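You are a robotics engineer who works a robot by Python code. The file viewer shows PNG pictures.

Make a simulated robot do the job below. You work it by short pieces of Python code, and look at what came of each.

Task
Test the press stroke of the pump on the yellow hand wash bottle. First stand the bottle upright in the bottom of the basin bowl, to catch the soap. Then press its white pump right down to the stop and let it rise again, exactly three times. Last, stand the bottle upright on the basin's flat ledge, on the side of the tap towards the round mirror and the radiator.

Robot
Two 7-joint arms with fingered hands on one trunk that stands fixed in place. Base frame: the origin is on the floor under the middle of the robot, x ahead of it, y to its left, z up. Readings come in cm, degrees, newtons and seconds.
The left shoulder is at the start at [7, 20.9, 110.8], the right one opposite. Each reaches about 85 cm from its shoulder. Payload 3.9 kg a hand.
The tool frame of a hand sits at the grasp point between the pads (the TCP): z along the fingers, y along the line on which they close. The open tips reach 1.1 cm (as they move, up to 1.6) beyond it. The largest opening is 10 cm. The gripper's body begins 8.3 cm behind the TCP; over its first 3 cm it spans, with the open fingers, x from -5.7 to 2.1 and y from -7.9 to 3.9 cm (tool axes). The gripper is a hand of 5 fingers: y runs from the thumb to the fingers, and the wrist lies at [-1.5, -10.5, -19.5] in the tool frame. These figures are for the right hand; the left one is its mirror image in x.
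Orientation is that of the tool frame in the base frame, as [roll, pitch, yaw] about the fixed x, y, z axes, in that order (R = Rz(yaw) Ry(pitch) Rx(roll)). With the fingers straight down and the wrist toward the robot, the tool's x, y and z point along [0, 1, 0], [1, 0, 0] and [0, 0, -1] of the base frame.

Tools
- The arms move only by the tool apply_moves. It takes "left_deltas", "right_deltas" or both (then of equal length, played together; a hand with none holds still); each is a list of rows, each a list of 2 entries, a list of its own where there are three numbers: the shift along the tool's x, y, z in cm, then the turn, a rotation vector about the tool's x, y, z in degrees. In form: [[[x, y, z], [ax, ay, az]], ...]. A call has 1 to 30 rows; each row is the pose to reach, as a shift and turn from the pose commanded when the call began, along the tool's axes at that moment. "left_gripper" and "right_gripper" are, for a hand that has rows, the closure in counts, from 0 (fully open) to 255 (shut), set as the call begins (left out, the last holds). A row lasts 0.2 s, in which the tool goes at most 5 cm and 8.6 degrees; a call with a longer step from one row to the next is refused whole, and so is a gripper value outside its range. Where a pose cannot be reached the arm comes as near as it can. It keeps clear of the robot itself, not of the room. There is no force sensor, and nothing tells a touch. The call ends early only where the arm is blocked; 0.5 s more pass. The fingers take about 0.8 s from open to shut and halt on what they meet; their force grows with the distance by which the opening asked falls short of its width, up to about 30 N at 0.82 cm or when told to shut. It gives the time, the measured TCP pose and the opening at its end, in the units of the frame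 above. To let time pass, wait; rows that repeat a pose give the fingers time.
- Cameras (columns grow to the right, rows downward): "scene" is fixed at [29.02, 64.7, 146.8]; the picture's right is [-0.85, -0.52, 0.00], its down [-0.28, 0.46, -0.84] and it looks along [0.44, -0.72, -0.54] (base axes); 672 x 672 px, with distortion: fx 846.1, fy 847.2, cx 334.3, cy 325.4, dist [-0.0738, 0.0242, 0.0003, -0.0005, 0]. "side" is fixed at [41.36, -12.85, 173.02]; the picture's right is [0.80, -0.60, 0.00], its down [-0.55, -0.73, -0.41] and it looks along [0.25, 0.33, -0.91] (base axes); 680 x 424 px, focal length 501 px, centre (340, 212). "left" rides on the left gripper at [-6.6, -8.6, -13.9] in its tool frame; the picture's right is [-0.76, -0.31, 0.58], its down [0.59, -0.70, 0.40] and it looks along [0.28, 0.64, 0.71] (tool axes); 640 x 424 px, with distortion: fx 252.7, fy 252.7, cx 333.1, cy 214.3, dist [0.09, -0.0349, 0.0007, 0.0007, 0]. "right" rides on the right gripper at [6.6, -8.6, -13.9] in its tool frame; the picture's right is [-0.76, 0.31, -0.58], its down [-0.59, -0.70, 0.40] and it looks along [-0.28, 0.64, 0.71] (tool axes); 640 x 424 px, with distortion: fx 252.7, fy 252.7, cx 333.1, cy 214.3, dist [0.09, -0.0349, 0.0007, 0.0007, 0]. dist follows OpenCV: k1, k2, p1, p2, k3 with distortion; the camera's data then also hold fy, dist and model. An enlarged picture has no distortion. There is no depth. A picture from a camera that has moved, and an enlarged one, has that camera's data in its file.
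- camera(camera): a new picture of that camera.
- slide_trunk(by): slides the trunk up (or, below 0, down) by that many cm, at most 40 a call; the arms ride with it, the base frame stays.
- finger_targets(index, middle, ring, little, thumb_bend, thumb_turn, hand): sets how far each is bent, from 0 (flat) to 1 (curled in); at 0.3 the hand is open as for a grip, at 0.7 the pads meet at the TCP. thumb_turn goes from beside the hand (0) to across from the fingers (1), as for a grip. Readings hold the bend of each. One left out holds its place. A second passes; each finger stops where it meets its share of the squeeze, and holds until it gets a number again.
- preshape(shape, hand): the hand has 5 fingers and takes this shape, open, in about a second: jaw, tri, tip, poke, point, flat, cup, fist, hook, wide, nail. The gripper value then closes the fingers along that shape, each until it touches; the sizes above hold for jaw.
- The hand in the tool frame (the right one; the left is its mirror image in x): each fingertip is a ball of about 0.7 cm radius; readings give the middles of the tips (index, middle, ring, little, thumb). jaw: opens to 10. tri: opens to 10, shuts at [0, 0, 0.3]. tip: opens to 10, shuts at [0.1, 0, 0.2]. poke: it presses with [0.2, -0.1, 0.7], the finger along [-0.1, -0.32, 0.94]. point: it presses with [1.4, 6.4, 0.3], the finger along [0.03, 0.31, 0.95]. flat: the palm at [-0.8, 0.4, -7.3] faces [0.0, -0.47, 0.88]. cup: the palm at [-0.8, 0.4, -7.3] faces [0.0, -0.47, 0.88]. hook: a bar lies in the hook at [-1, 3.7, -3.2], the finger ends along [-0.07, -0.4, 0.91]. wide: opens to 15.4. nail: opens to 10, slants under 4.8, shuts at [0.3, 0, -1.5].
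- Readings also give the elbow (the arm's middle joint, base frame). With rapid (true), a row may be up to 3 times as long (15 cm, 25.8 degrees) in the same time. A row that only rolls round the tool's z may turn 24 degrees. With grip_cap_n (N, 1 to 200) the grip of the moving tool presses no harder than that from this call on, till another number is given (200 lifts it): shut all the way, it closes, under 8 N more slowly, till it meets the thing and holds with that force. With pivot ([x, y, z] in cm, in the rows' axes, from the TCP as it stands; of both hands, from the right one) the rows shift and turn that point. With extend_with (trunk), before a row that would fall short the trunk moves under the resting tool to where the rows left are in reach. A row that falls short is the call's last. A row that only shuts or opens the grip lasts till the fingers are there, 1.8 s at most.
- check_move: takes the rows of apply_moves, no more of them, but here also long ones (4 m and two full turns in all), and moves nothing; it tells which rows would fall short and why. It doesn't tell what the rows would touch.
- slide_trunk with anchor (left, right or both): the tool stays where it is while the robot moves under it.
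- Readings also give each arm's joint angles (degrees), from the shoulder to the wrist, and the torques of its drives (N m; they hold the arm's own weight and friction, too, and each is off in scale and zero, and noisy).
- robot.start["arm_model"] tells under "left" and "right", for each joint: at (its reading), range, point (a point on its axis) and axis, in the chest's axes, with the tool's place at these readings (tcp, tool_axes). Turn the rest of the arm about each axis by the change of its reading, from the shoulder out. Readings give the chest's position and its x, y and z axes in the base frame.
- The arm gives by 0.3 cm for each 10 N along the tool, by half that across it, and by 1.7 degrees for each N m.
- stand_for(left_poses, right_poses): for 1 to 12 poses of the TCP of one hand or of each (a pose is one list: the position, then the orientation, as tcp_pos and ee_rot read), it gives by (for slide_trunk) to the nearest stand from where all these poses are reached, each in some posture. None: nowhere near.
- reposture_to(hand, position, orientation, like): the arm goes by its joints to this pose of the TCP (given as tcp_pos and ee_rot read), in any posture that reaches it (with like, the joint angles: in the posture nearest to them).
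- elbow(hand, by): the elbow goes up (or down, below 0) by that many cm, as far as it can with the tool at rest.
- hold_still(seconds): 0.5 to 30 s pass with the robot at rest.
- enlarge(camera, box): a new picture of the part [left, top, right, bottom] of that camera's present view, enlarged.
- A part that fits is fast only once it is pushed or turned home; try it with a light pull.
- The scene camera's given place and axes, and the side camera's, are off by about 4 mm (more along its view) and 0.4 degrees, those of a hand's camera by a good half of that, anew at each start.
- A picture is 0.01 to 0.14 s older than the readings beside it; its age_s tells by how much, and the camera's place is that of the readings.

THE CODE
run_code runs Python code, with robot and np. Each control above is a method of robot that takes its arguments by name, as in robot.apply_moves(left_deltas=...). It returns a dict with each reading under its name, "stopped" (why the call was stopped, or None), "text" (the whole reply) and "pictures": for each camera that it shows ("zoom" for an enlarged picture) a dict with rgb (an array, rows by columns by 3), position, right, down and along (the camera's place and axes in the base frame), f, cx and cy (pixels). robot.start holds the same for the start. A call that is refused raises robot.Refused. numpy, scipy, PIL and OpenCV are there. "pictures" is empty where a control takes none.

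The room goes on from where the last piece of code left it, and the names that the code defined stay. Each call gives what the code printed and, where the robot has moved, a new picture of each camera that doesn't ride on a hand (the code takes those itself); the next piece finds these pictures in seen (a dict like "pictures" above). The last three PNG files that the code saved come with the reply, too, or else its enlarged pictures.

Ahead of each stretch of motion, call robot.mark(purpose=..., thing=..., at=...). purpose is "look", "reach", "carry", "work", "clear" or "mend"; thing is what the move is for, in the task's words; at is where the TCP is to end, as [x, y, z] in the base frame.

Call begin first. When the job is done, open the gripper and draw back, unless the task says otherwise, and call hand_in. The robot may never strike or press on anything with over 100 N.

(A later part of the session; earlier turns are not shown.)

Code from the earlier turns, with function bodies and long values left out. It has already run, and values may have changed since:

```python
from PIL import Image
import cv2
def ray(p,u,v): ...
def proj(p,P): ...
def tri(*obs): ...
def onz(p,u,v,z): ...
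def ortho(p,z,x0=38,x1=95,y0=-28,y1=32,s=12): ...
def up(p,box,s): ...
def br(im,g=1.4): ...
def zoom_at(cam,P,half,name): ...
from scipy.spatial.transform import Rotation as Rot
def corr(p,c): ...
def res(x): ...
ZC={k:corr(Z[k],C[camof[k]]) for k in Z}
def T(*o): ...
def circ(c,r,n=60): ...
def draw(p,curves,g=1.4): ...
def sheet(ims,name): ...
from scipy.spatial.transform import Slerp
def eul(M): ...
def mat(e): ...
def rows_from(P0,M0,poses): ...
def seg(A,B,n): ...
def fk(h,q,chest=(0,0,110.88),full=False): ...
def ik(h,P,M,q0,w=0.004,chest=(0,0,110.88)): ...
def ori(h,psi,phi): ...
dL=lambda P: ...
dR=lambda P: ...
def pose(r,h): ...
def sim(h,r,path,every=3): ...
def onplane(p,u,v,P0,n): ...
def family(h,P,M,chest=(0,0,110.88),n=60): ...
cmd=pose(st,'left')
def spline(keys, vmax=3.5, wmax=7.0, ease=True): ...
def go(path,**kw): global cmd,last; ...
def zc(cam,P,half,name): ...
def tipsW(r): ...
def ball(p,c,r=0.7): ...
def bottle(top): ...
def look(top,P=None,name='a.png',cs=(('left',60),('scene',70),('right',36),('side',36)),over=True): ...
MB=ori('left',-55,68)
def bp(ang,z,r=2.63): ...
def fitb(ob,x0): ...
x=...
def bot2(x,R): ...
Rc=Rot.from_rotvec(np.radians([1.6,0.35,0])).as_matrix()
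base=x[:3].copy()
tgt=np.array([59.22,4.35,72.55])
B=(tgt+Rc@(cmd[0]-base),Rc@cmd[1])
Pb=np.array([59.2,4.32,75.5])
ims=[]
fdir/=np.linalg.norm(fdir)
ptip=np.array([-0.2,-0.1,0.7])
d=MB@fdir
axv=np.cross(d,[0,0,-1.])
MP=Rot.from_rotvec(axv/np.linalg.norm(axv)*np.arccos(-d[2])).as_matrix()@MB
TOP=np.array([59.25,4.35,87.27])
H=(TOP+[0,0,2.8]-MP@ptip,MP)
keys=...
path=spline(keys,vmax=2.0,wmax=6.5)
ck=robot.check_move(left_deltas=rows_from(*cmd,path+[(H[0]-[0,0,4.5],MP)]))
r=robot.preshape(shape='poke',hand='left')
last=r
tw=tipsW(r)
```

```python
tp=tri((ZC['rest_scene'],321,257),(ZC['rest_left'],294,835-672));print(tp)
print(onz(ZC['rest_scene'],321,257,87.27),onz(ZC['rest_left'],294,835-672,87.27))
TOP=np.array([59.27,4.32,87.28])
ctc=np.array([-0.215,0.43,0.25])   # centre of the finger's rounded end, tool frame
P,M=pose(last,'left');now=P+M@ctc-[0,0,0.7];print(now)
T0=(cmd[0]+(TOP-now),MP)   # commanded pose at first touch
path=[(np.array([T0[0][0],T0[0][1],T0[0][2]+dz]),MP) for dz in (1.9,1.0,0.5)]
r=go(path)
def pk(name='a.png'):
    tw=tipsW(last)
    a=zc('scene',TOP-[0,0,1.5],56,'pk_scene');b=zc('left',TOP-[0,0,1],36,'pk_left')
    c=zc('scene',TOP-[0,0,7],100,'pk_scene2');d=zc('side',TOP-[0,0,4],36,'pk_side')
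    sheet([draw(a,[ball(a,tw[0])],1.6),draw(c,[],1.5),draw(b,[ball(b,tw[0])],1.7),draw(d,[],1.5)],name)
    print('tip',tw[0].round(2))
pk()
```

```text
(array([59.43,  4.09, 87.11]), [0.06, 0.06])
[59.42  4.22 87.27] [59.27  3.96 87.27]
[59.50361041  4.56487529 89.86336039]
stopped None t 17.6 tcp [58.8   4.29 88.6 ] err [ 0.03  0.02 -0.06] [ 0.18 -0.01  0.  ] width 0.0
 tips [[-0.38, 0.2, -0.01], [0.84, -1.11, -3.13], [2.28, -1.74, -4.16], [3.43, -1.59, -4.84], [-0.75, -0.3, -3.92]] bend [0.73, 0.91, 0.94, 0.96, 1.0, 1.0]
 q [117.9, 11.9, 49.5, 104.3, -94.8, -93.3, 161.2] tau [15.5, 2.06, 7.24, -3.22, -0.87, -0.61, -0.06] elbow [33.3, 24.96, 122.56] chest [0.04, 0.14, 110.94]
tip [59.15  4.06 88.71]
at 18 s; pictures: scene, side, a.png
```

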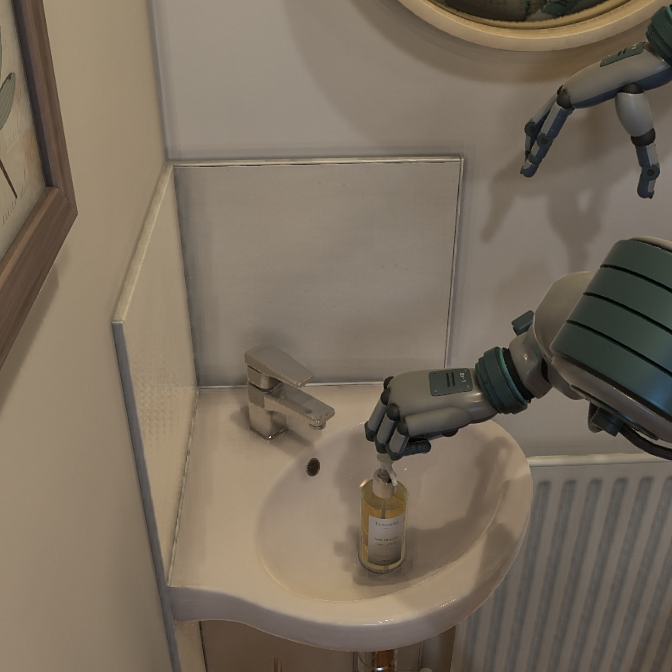

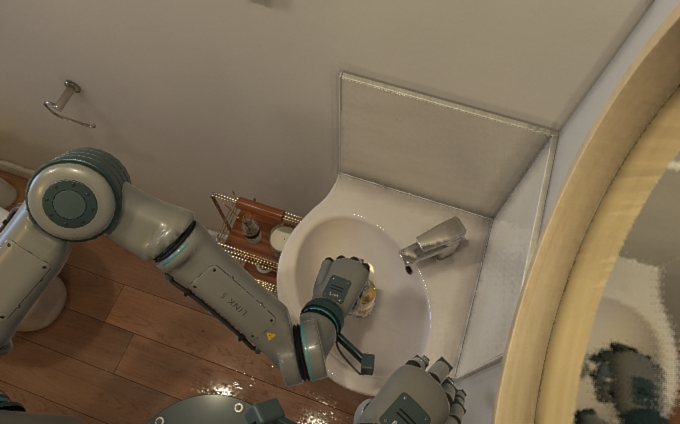

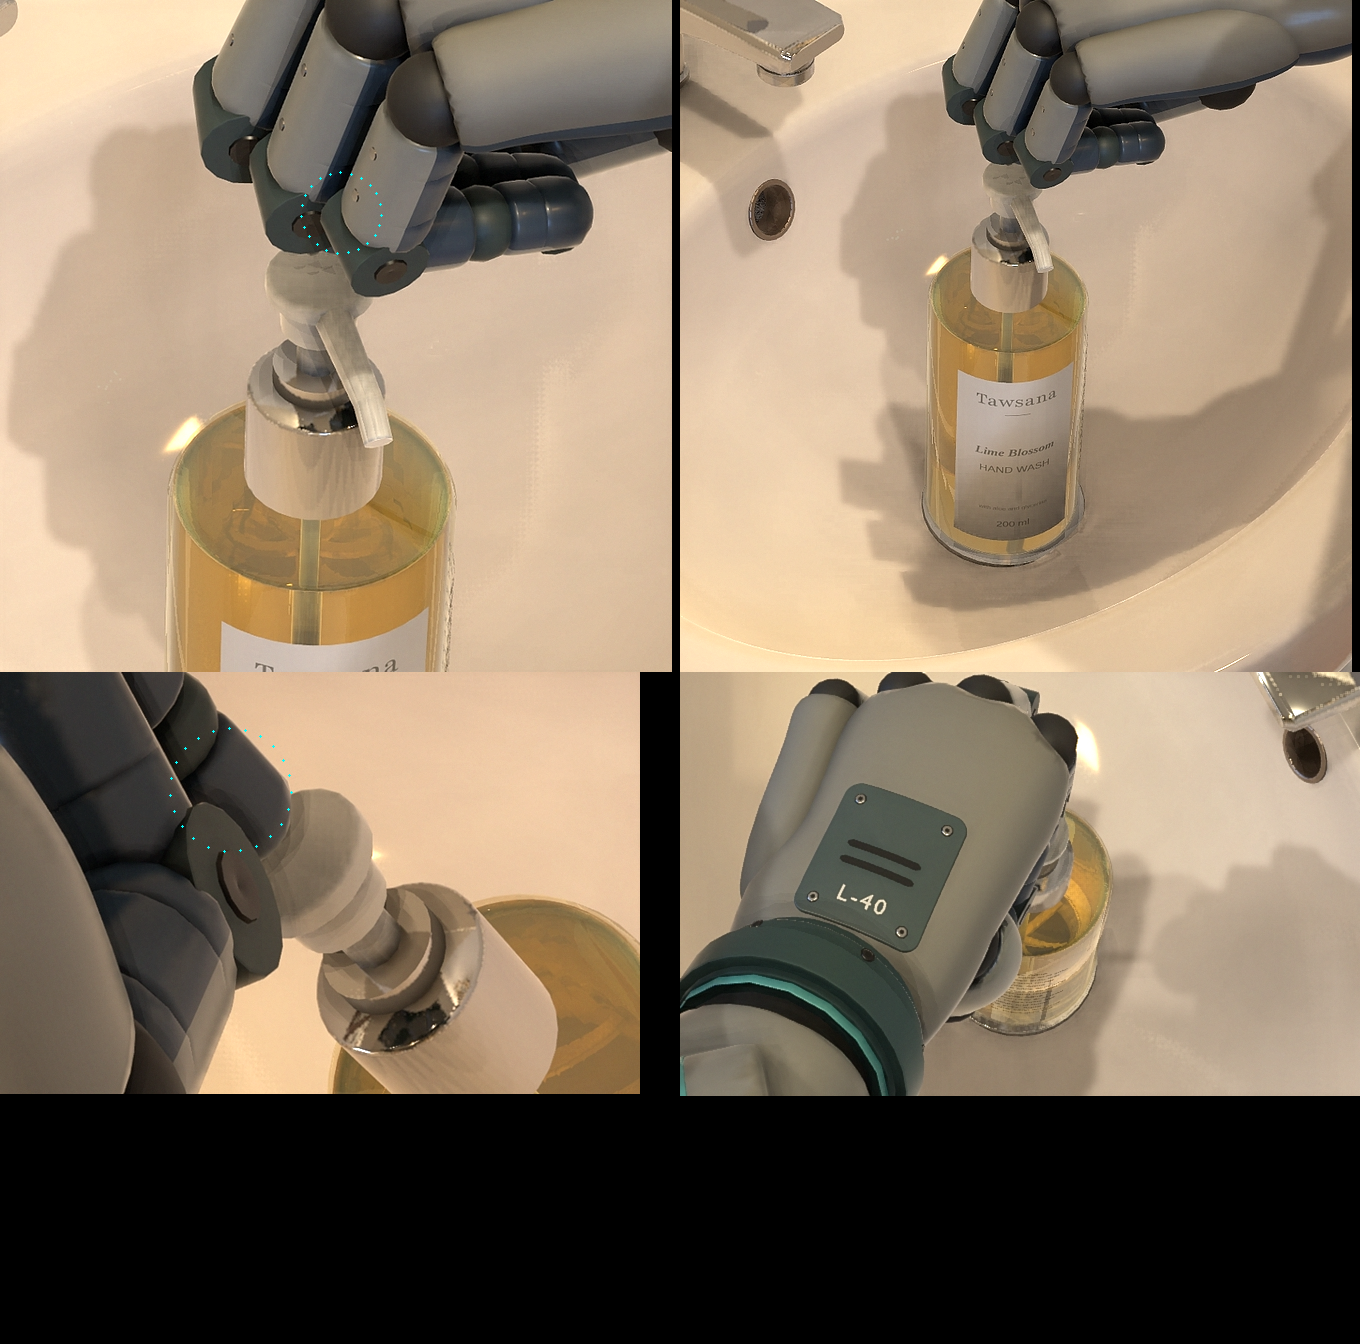

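```python
print(tri((ZC['pk_scene'],320,276),(ZC['pk_left'],309,848-672)))
UP=(cmd[0]+[0.21,0.12,0],MP)
def at(dz):return (UP[0]+[0,0,dz],MP)
robot.mark(purpose="work",thing="white pump, press 1 of 3",at=at(-2.3)[0].tolist())
r=go([at(-0.4),at(-0.9),at(-1.4),at(-1.9),at(-2.3)])
pk()
```

```text
(array([59.46,  4.1 , 87.09]), [0.05, 0.05])
stopped None t 19.1 tcp [58.84  4.42 87.13] err [-0.14  0.03  0.77] [ 0.19 -0.81  0.07] width 0.0
 tips [[-0.38, 0.2, -0.01], [0.84, -1.11, -3.13], [2.28, -1.74, -4.16], [3.43, -1.59, -4.84], [-0.75, -0.3, -3.92]] bend [0.73, 0.91, 0.94, 0.96, 1.0, 1.0]
 q [115.9, 11.2, 48.5, 103.3, -97.2, -93.0, 162.9] tau [8.63, 0.97, 3.4, 0.5, 1.21, 0.85, -0.27] elbow [33.61, 24.6, 121.24] chest [-0.26, 0.05, 110.8]
tip [59.19  4.19 87.25]
at 20 s; pictures: scene, side, a.png
```

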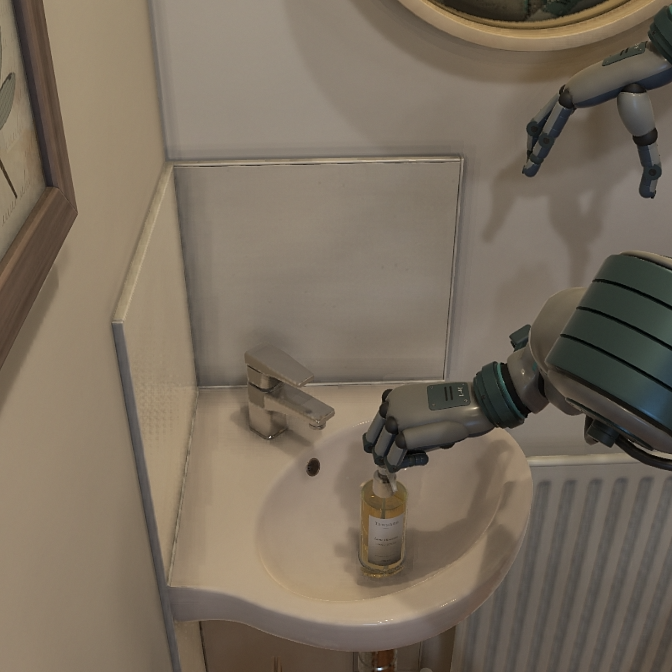

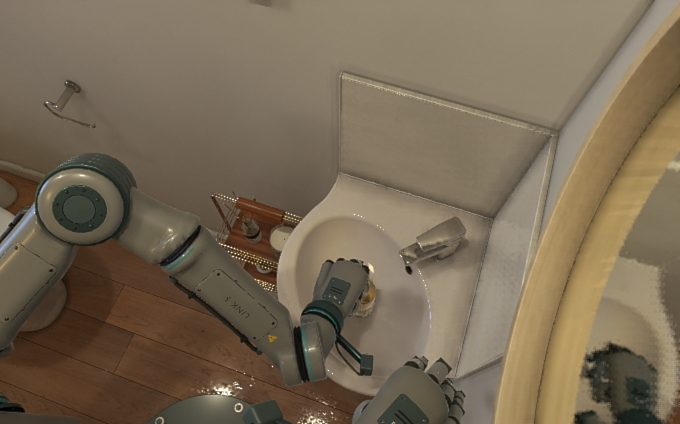

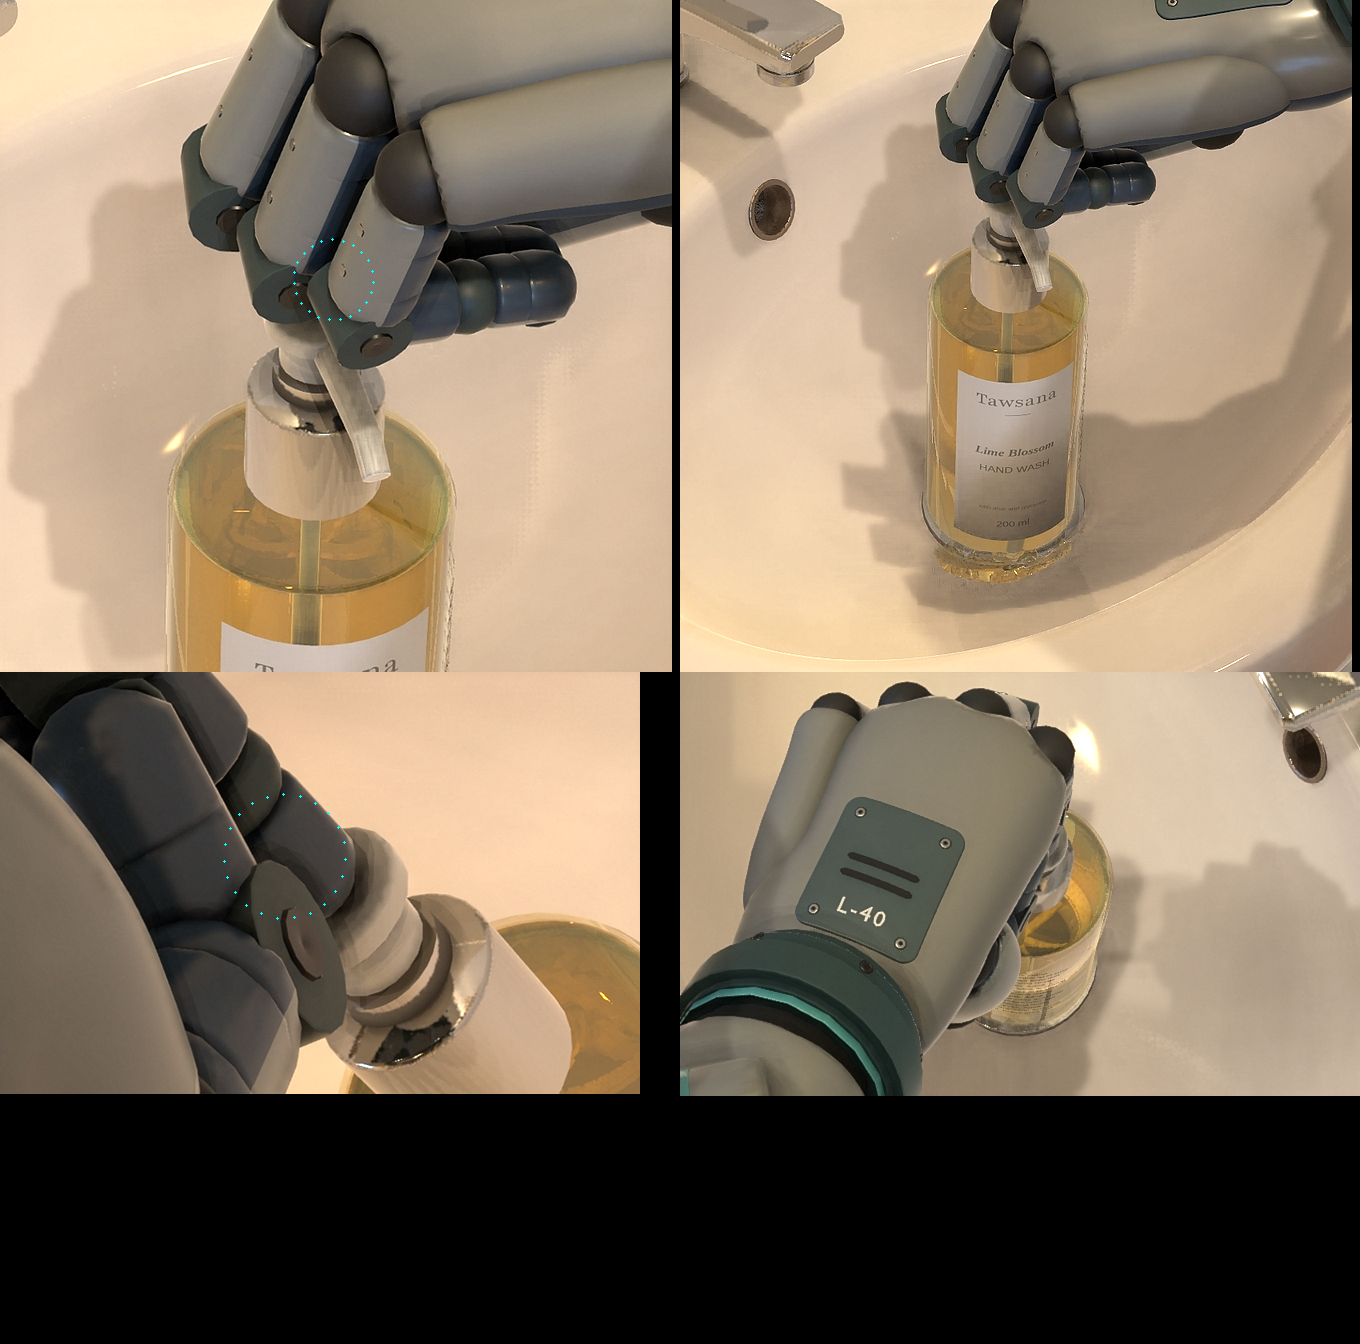

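```python
prev=ZC['pk_scene']['rgb'].copy()
r=go([at(-2.7)])
pk()
cur=ZC['pk_scene']['rgb']
def shift(a,b,box,m=20):
    x0,y0,x1,y1=box;t=a[y0:y1,x0:x1];res=cv2.matchTemplate(b[y0-m:y1+m,x0-m:x1+m],t,cv2.TM_CCOEFF_NORMED)
    _,v,_,l=cv2.minMaxLoc(res);return l[0]-m,l[1]-m,round(v,2)
print('spout',shift(prev,cur,(360,455,395,488)),'collar',shift(prev,cur,(240,470,340,530)))
Image.fromarray(br(np.hstack([prev[280:540,220:420],cur[280:540,220:420]]),1.5)).resize((1400,910),Image.BICUBIC).save('b.png')
```

```text
stopped None t 20.6 tcp [59.01  4.53 86.89] err [0.03 0.14 0.93] [ 0.24 -0.9   0.19] width 0.0
 tips [[-0.3, 0.06, -0.02], [0.84, -1.11, -3.13], [2.28, -1.74, -4.16], [3.43, -1.59, -4.84], [-0.75, -0.3, -3.92]] bend [0.73, 0.91, 0.94, 0.96, 1.0, 1.0]
 q [115.7, 11.0, 48.3, 103.1, -97.4, -93.0, 163.0] tau [6.82, 0.74, 3.48, 1.44, 1.5, 1.5, -0.31] elbow [33.65, 24.14, 121.68] chest [-0.29, 0.06, 110.8]
tip [59.2   4.3  86.96]
spout (0, 3, 0.95) collar (1, 0, 0.98)
at 21 s; pictures: scene, side, a.png, b.png
```

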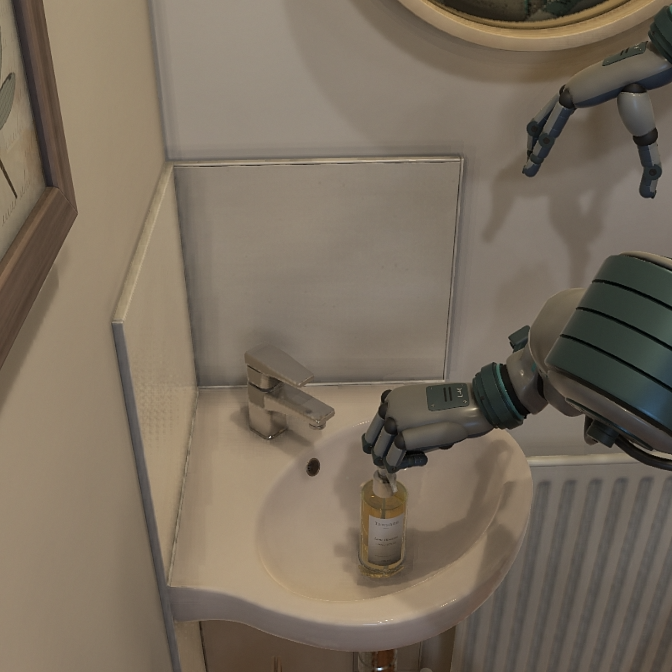

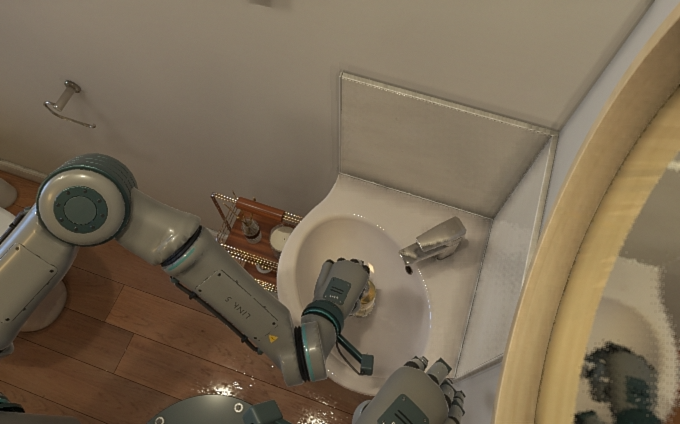

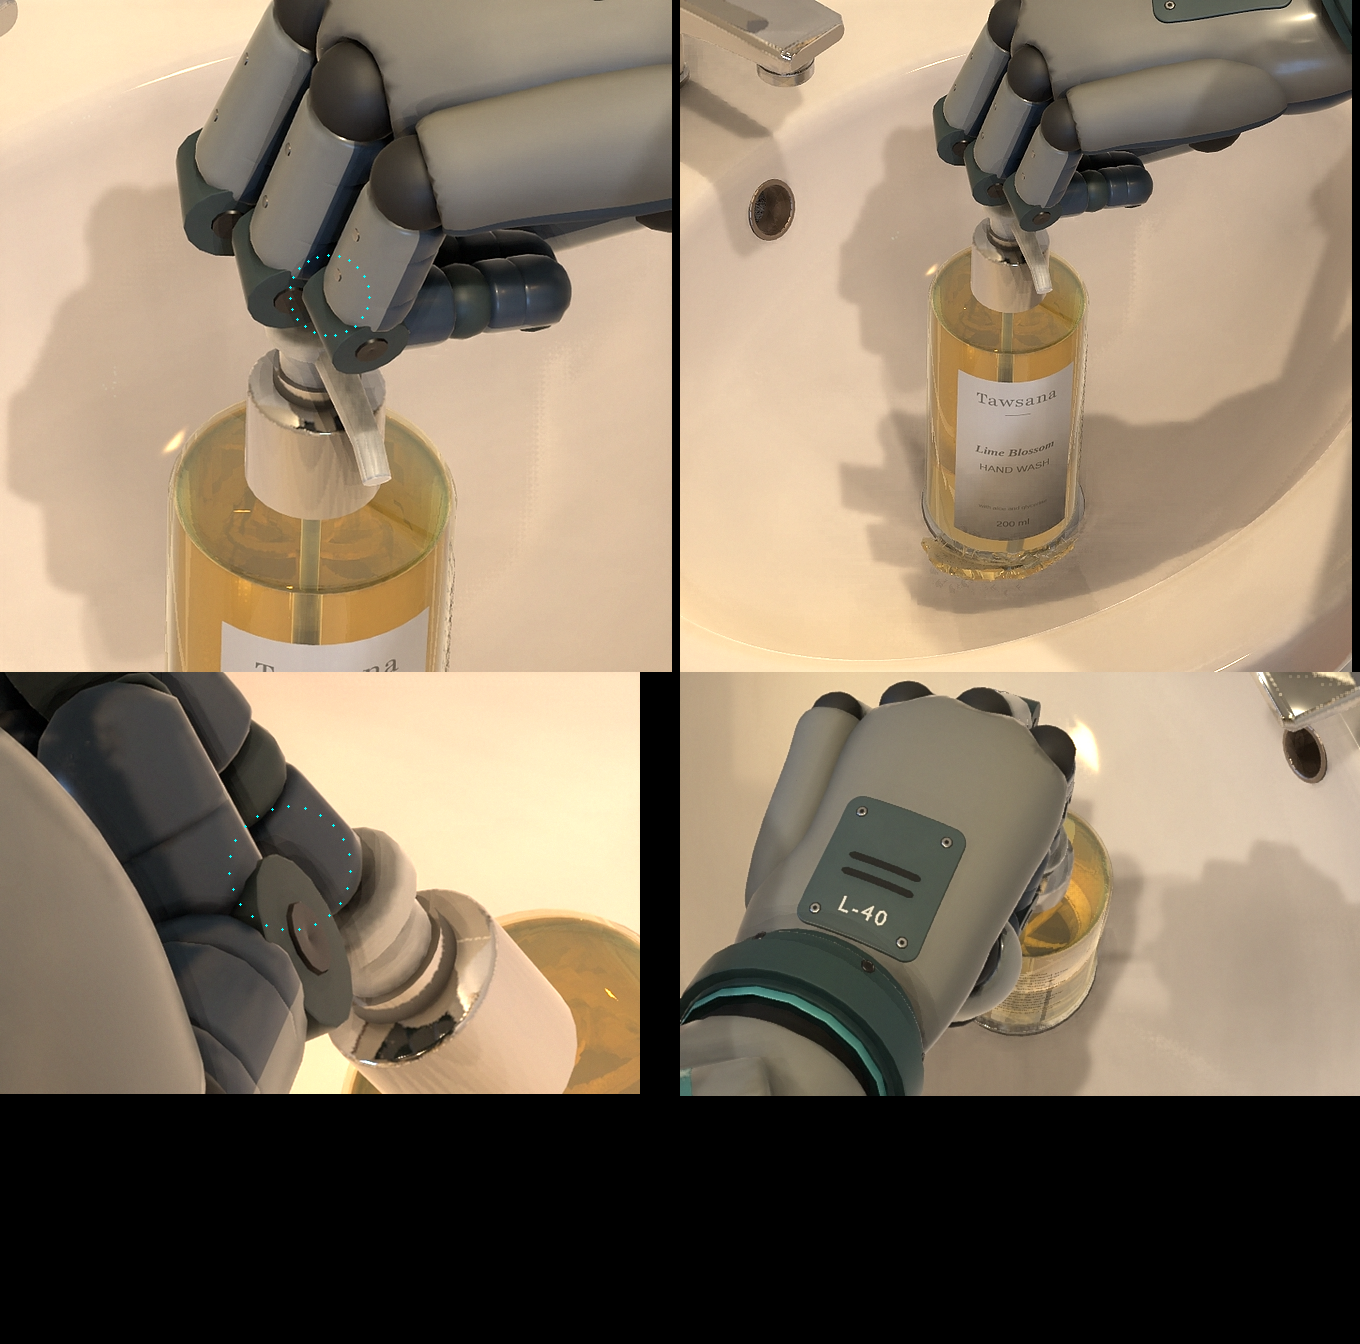

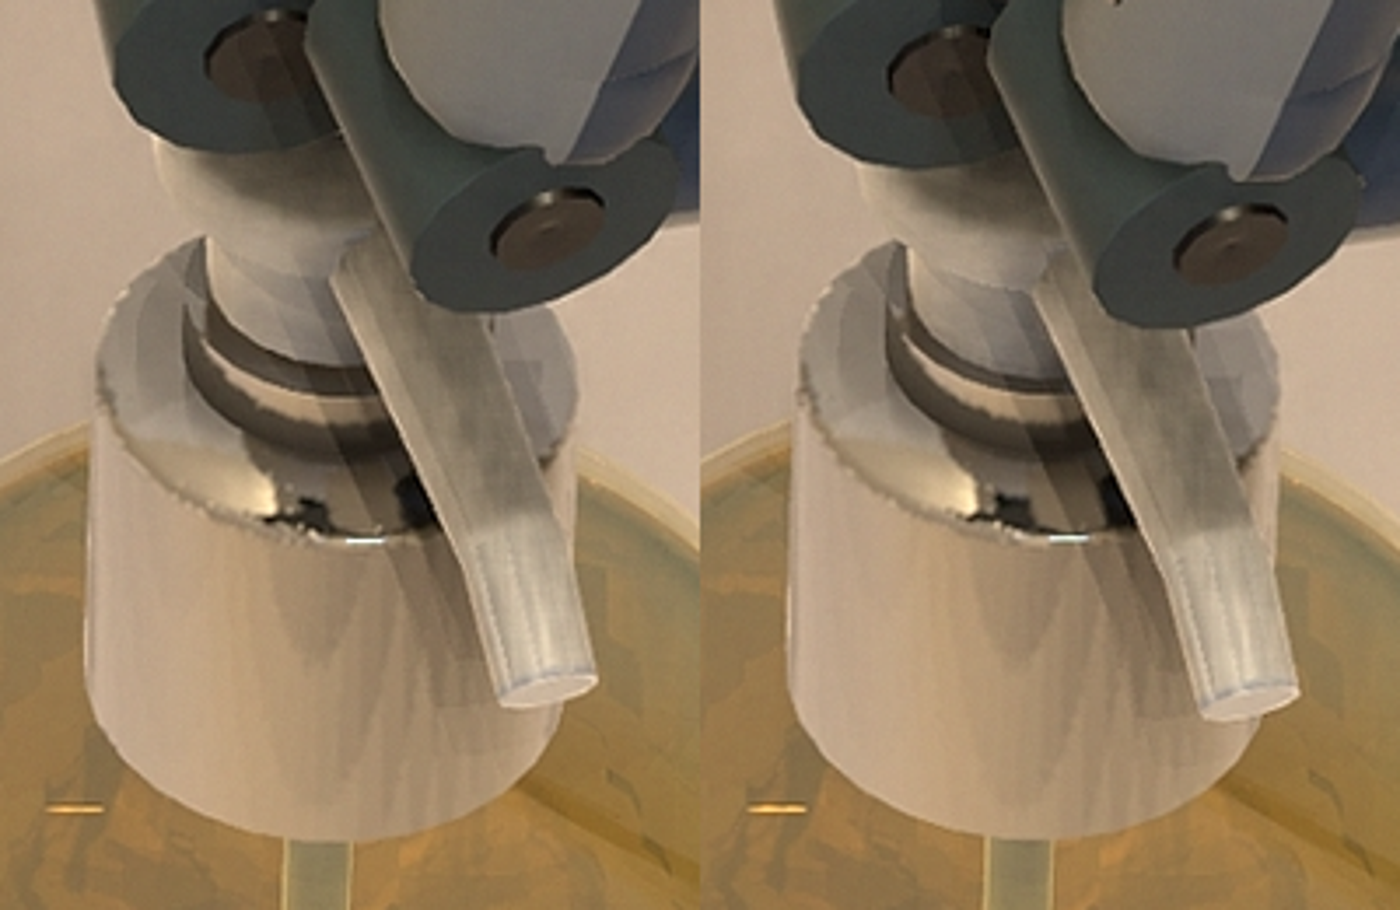

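```python
down_img=ZC['pk_scene']['rgb'].copy()
def spout_drop():
    z=zc('scene',TOP-[0,0,1.5],56,'pk_scene');im=z['rgb']
    t=down_img[462:490,358:396];res=cv2.matchTemplate(im[400:510,340:415],t,cv2.TM_CCOEFF_NORMED)
    _,v,_,l=cv2.minMaxLoc(res);print('spout px above the stop',462-(400+l[1]),'dx',340+l[0]-358,'match',round(v,2),'collar',shift(down_img,im,(240,470,340,530)));return im
r=go([at(-2.0),at(-1.2),at(-0.5),at(-0.1)])
up1=spout_drop()
pk()
```

```text
stopped None t 21.9 tcp [58.91  4.37 88.4 ] err [-0.07 -0.02 -0.16] [ 0.09 -0.06  0.1 ] width 0.0
 tips [[-0.3, 0.06, -0.02], [0.84, -1.11, -3.13], [2.28, -1.74, -4.16], [3.43, -1.59, -4.84], [-0.75, -0.3, -3.92]] bend [0.73, 0.91, 0.94, 0.96, 1.0, 1.0]
 q [117.3, 12.3, 49.9, 104.0, -95.2, -93.7, 161.0] tau [14.93, 1.72, 6.7, -3.33, -0.88, -0.54, -0.09] elbow [33.17, 24.68, 122.27] chest [-0.02, 0.05, 110.82]
spout px above the stop 38 dx 2 match 0.94 collar (0, 0, 0.98)
tip [59.1   4.14 88.47]
at 22 s; pictures: scene, side, a.png
```

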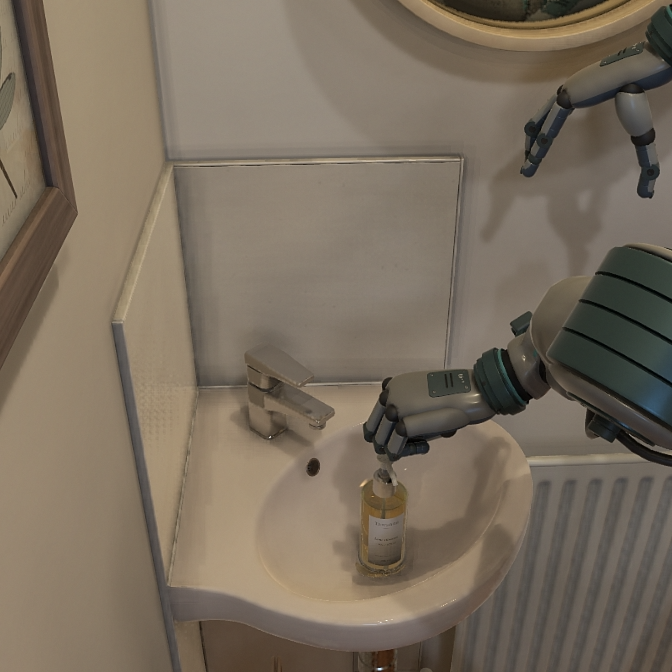

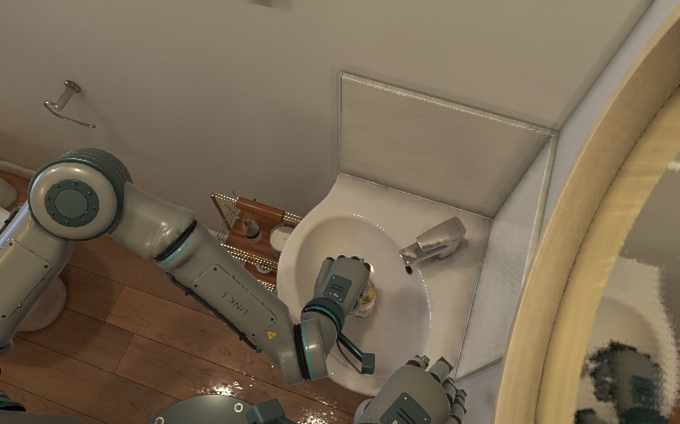

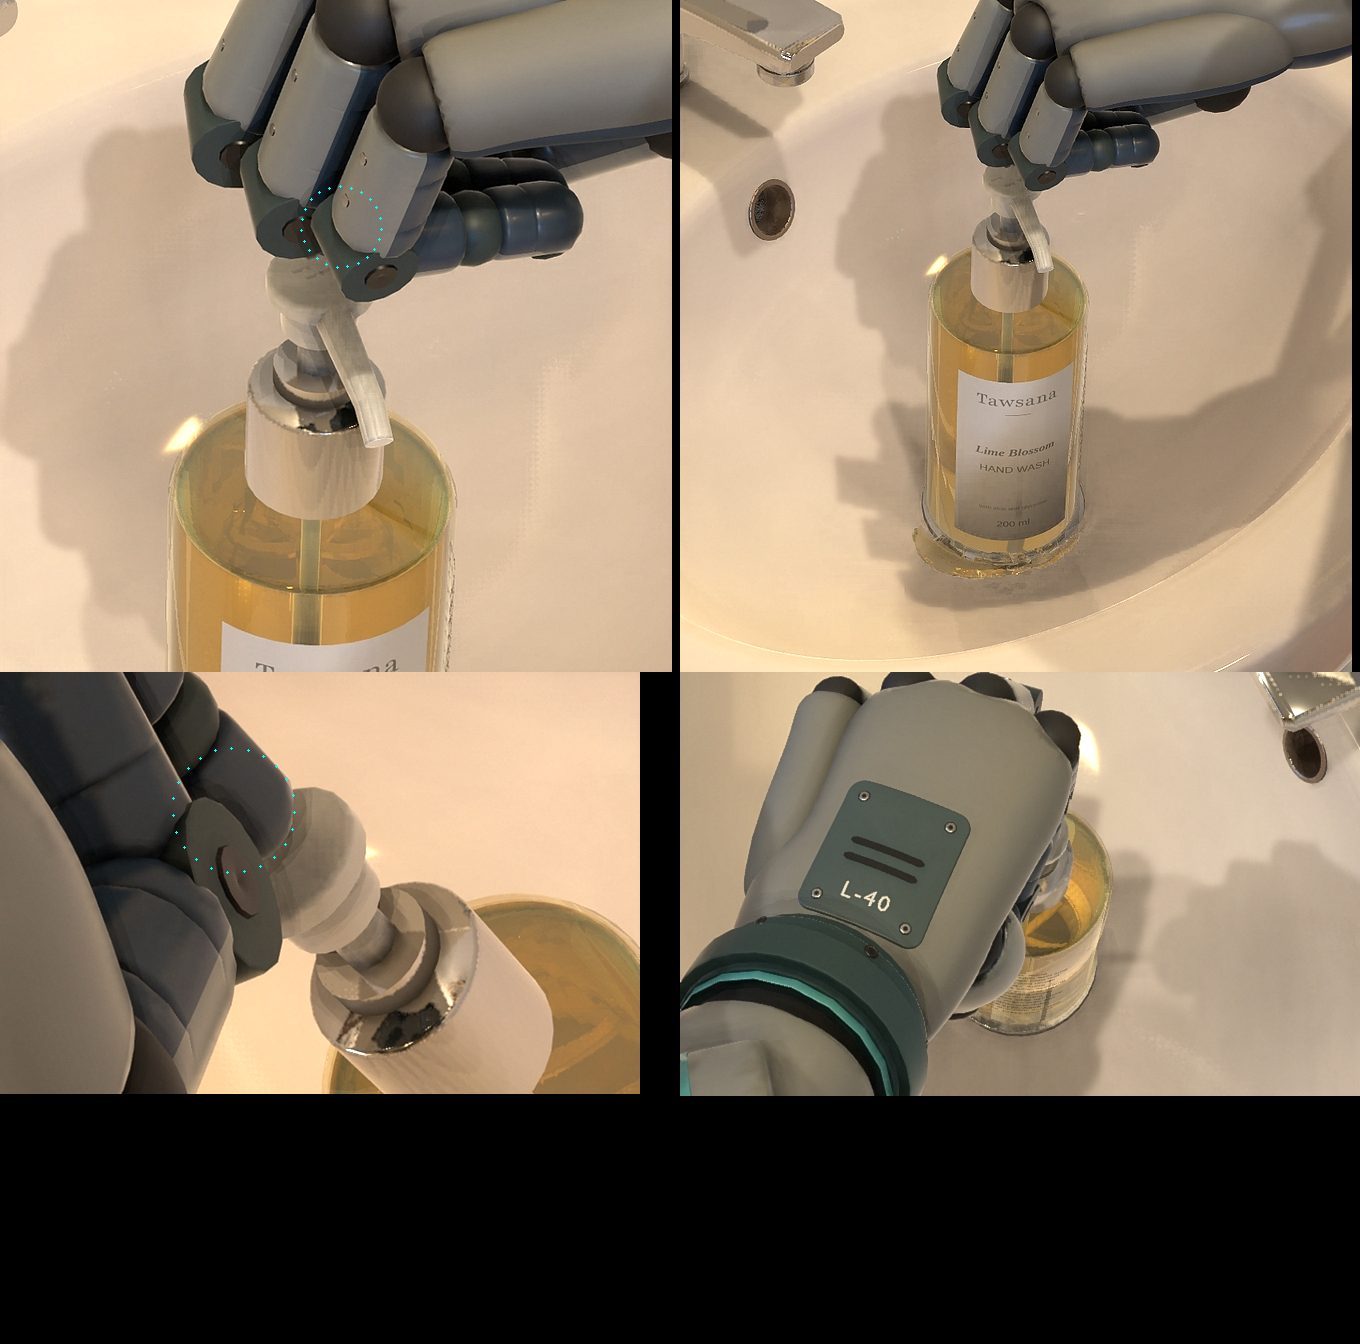

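```python
robot.mark(purpose="work",thing="white pump, press 2 of 3",at=at(-2.9)[0].tolist())
r=go([at(-0.7),at(-1.4),at(-2.0),at(-2.5),at(-2.9)])
d2=spout_drop()
r=go([at(-2.1),at(-1.2),at(-0.5),at(-0.1)])
u2=spout_drop()
Image.fromarray(br(np.hstack([i[240:540,220:420] for i in (down_img,d2,u2)]),1.5)).resize((1500,750),Image.BICUBIC).save('b.png')
```

```text
stopped None t 23.7 tcp [59.06  4.47 86.95] err [0.08 0.08 1.19] [ 0.2  -1.03 -0.  ] width 0.0
 tips [[-0.31, 0.34, -0.07], [0.84, -1.11, -3.13], [2.28, -1.74, -4.16], [3.43, -1.59, -4.84], [-0.75, -0.3, -3.92]] bend [0.73, 0.91, 0.94, 0.96, 1.0, 1.0]
 q [115.6, 10.7, 48.1, 103.1, -97.5, -93.0, 163.4] tau [4.89, 0.57, 1.59, 1.25, 2.01, 1.7, -0.37] elbow [33.58, 24.44, 121.71] chest [-0.2, -0.01, 110.81]
spout px above the stop 0 dx -1 match 0.98 collar (0, 1, 0.98)
stopped None t 25.3 tcp [58.91  4.46 88.49] err [-0.07  0.07 -0.07] [ 0.09 -0.06  0.1 ] width 0.0
 tips [[-0.3, -0.04, -0.09], [0.84, -1.11, -3.13], [2.28, -1.74, -4.16], [3.43, -1.59, -4.84], [-0.75, -0.3, -3.92]] bend [0.73, 0.91, 0.94, 0.96, 1.0, 1.0]
 q [117.5, 12.4, 49.7, 104.2, -95.3, -93.4, 161.0] tau [14.68, 2.12, 6.95, -3.33, -0.8, -0.64, -0.09] elbow [33.42, 25.05, 122.53] chest [-0.0, -0.04, 110.92]
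spout px above the stop 38 dx 2 match 0.94 collar (0, 0, 0.97)
at 25 s; pictures: scene, side, b.png
```

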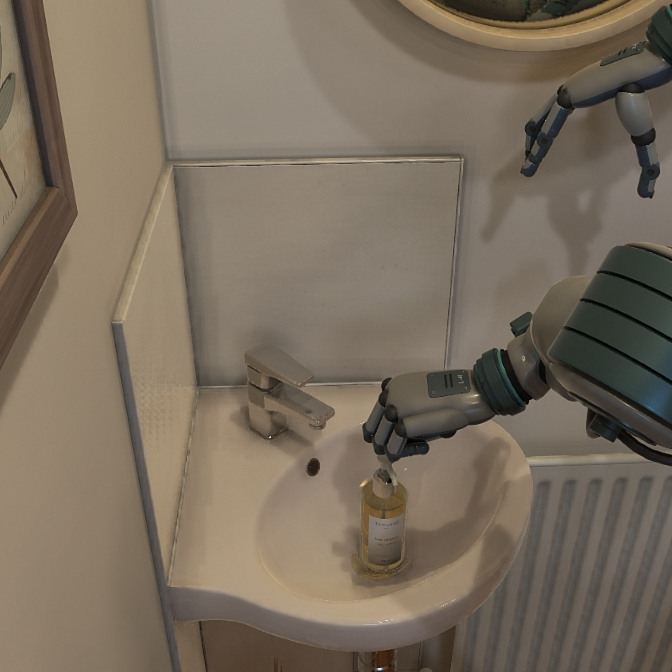

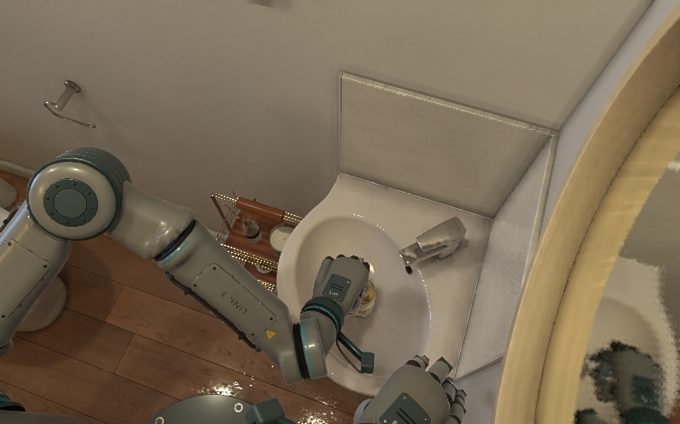

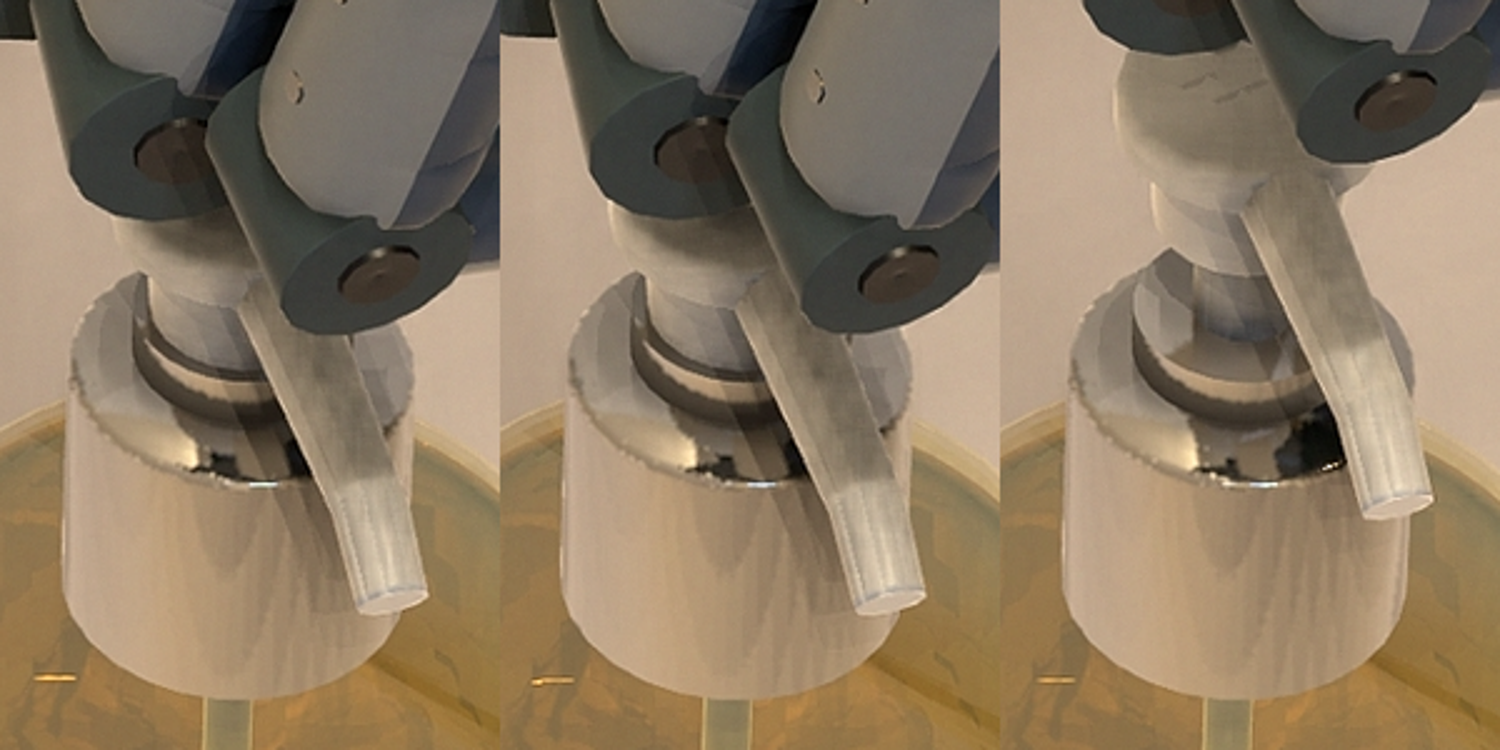

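```python
robot.mark(purpose="work",thing="white pump, press 3 of 3",at=at(-2.9)[0].tolist())
r=go([at(-0.7),at(-1.4),at(-2.0),at(-2.5),at(-2.9)])
d3=spout_drop()
G2=(np.array([59.36,4.2,84.15]),MB);pre2=(G2[0]-MB[:,2]*7.0,MB)
path=[at(-2.1),at(-1.2),at(-0.3)]+spline([at(-0.3),(at(1.2)[0]+[-0.2,0.3,0],Slerp([0,1],Rot.from_matrix([MP,MB]))(0.3).as_matrix()),pre2],vmax=2,wmax=7.5,ease=False)
print(np.array([p[0] for p in path]).round(1))
r=go(path)
u3=spout_drop()
Image.fromarray(br(np.hstack([i[240:540,220:420] for i in (down_img,d3,u3)]),1.5)).resize((1500,750),Image.BICUBIC).save('b.png')
```

```text
stopped None t 26.8 tcp [58.93  4.4  86.95] err [-0.05  0.01  1.19] [ 0.11 -1.09 -0.  ] width 0.0
 tips [[-0.31, 0.23, 0.05], [0.84, -1.11, -3.13], [2.28, -1.74, -4.16], [3.43, -1.59, -4.84], [-0.75, -0.3, -3.92]] bend [0.72, 0.91, 0.94, 0.96, 1.0, 1.0]
 q [115.6, 10.6, 48.0, 103.0, -97.6, -92.7, 163.3] tau [4.9, 1.27, 0.99, 0.97, 1.73, 1.79, -0.3] elbow [33.68, 23.94, 121.6] chest [-0.21, -0.07, 110.82]
spout px above the stop 3 dx -5 match 0.97 collar (-3, -2, 0.93)
[[59.   4.4 86.6]
 [59.   4.4 87.5]
 [59.   4.4 88.4]
 [58.8  4.6 89.7]
 [58.6  5.  90.2]
 [58.3  5.6 90.5]
 [57.9  6.3 90.6]]
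stopped None t 28.9 tcp [57.78  6.23 90.54] err [-0.08 -0.12 -0.1 ] [ 0.19 -0.1  -0.43] width 0.0
 tips [[-0.31, 0.23, 0.05], [0.84, -1.11, -3.13], [2.28, -1.74, -4.16], [3.43, -1.59, -4.84], [-0.75, -0.3, -3.92]] bend [0.72, 0.91, 0.94, 0.96, 1.0, 1.0]
 q [119.3, 33.7, 54.0, 113.1, -100.2, -73.6, 152.6] tau [14.48, 0.74, 8.34, -1.87, -0.75, -0.32, -0.05] elbow [29.86, 35.1, 121.49] chest [0.06, 0.1, 110.93]
spout px above the stop 38 dx 2 match 0.77 collar (0, 0, 0.97)
at 29 s; pictures: scene, side, b.png
```

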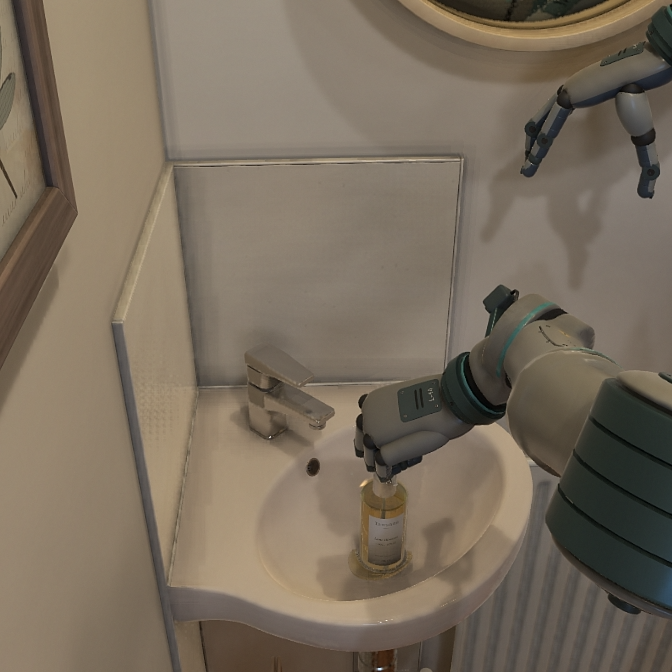

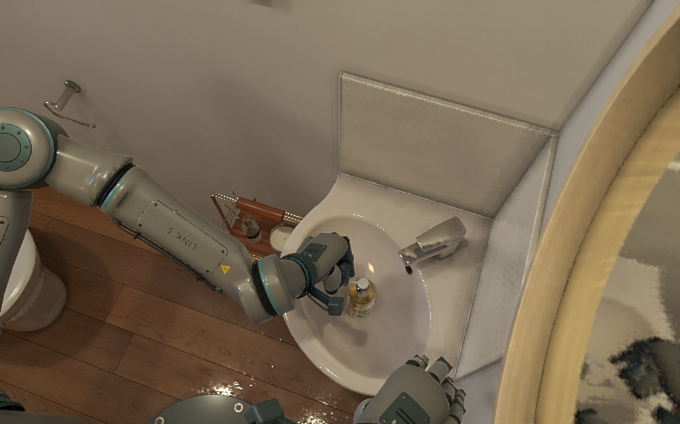

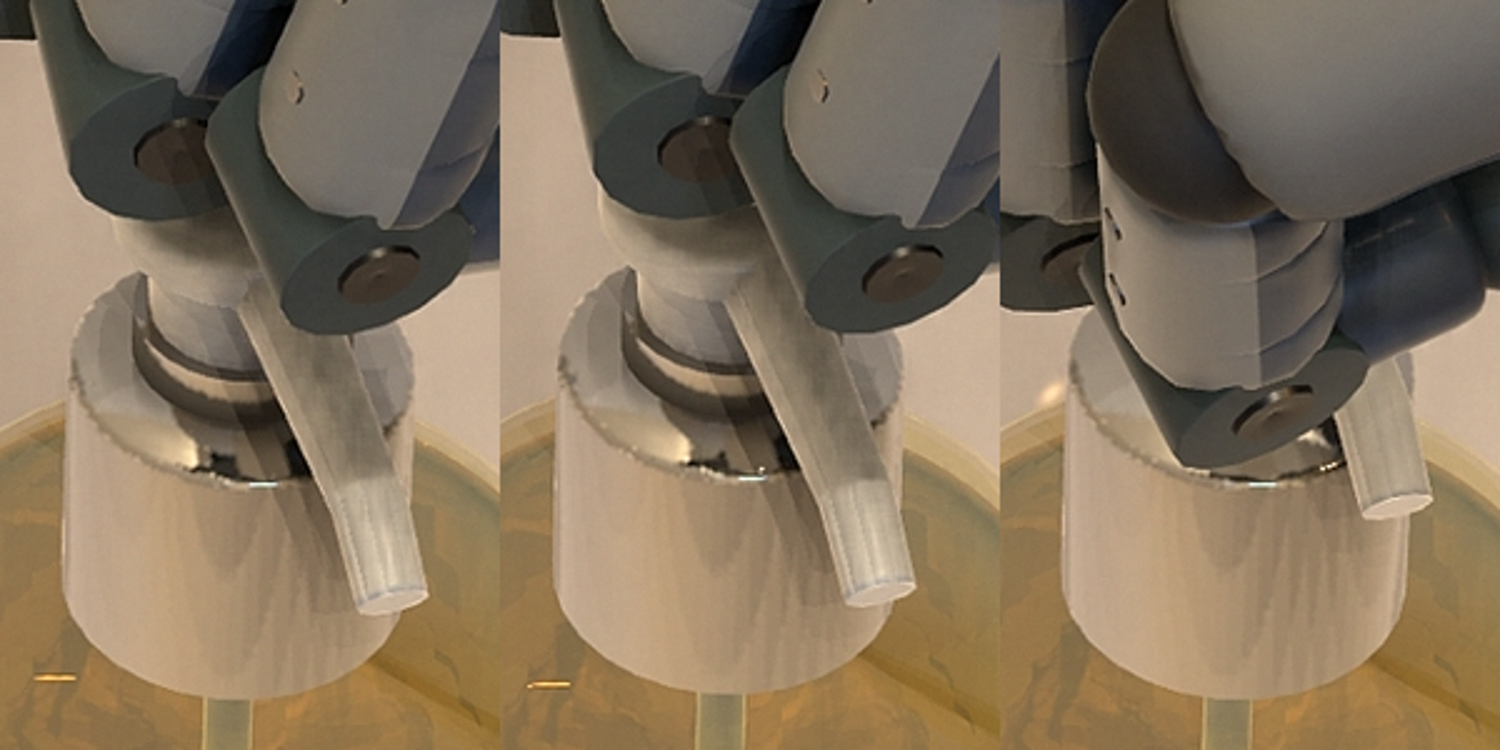

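```python
for cam,h in (('scene',110),('side',70),('right',70)):zc(cam,[70,-7,82.35],h,'ledge_'+cam)
E0=np.array([70.0,-7.3,82.35]);print('wall distance',dR(E0))
ims=[]
for cam in ('scene','side','right'):
    im=ortho(ZC['ledge_'+cam],82.35,x0=58,x1=84,y0=-18,y1=6,s=22)
    cv2.circle(im,(int((6-E0[1])*22),int((84-E0[0])*22)),int(2.6*22),(255,0,0),1);ims.append(im)
Image.fromarray(np.hstack(ims)).save('o.png')
TOP=np.array([59.38,4.2,87.2])
look(TOP,P=TOP-[0,0,4],cs=(('left',60),('scene',100),('right',36),('side',36)))
```

```text
wall distance 4.415900000000005
at 29 s; pictures: o.png, a.png
```

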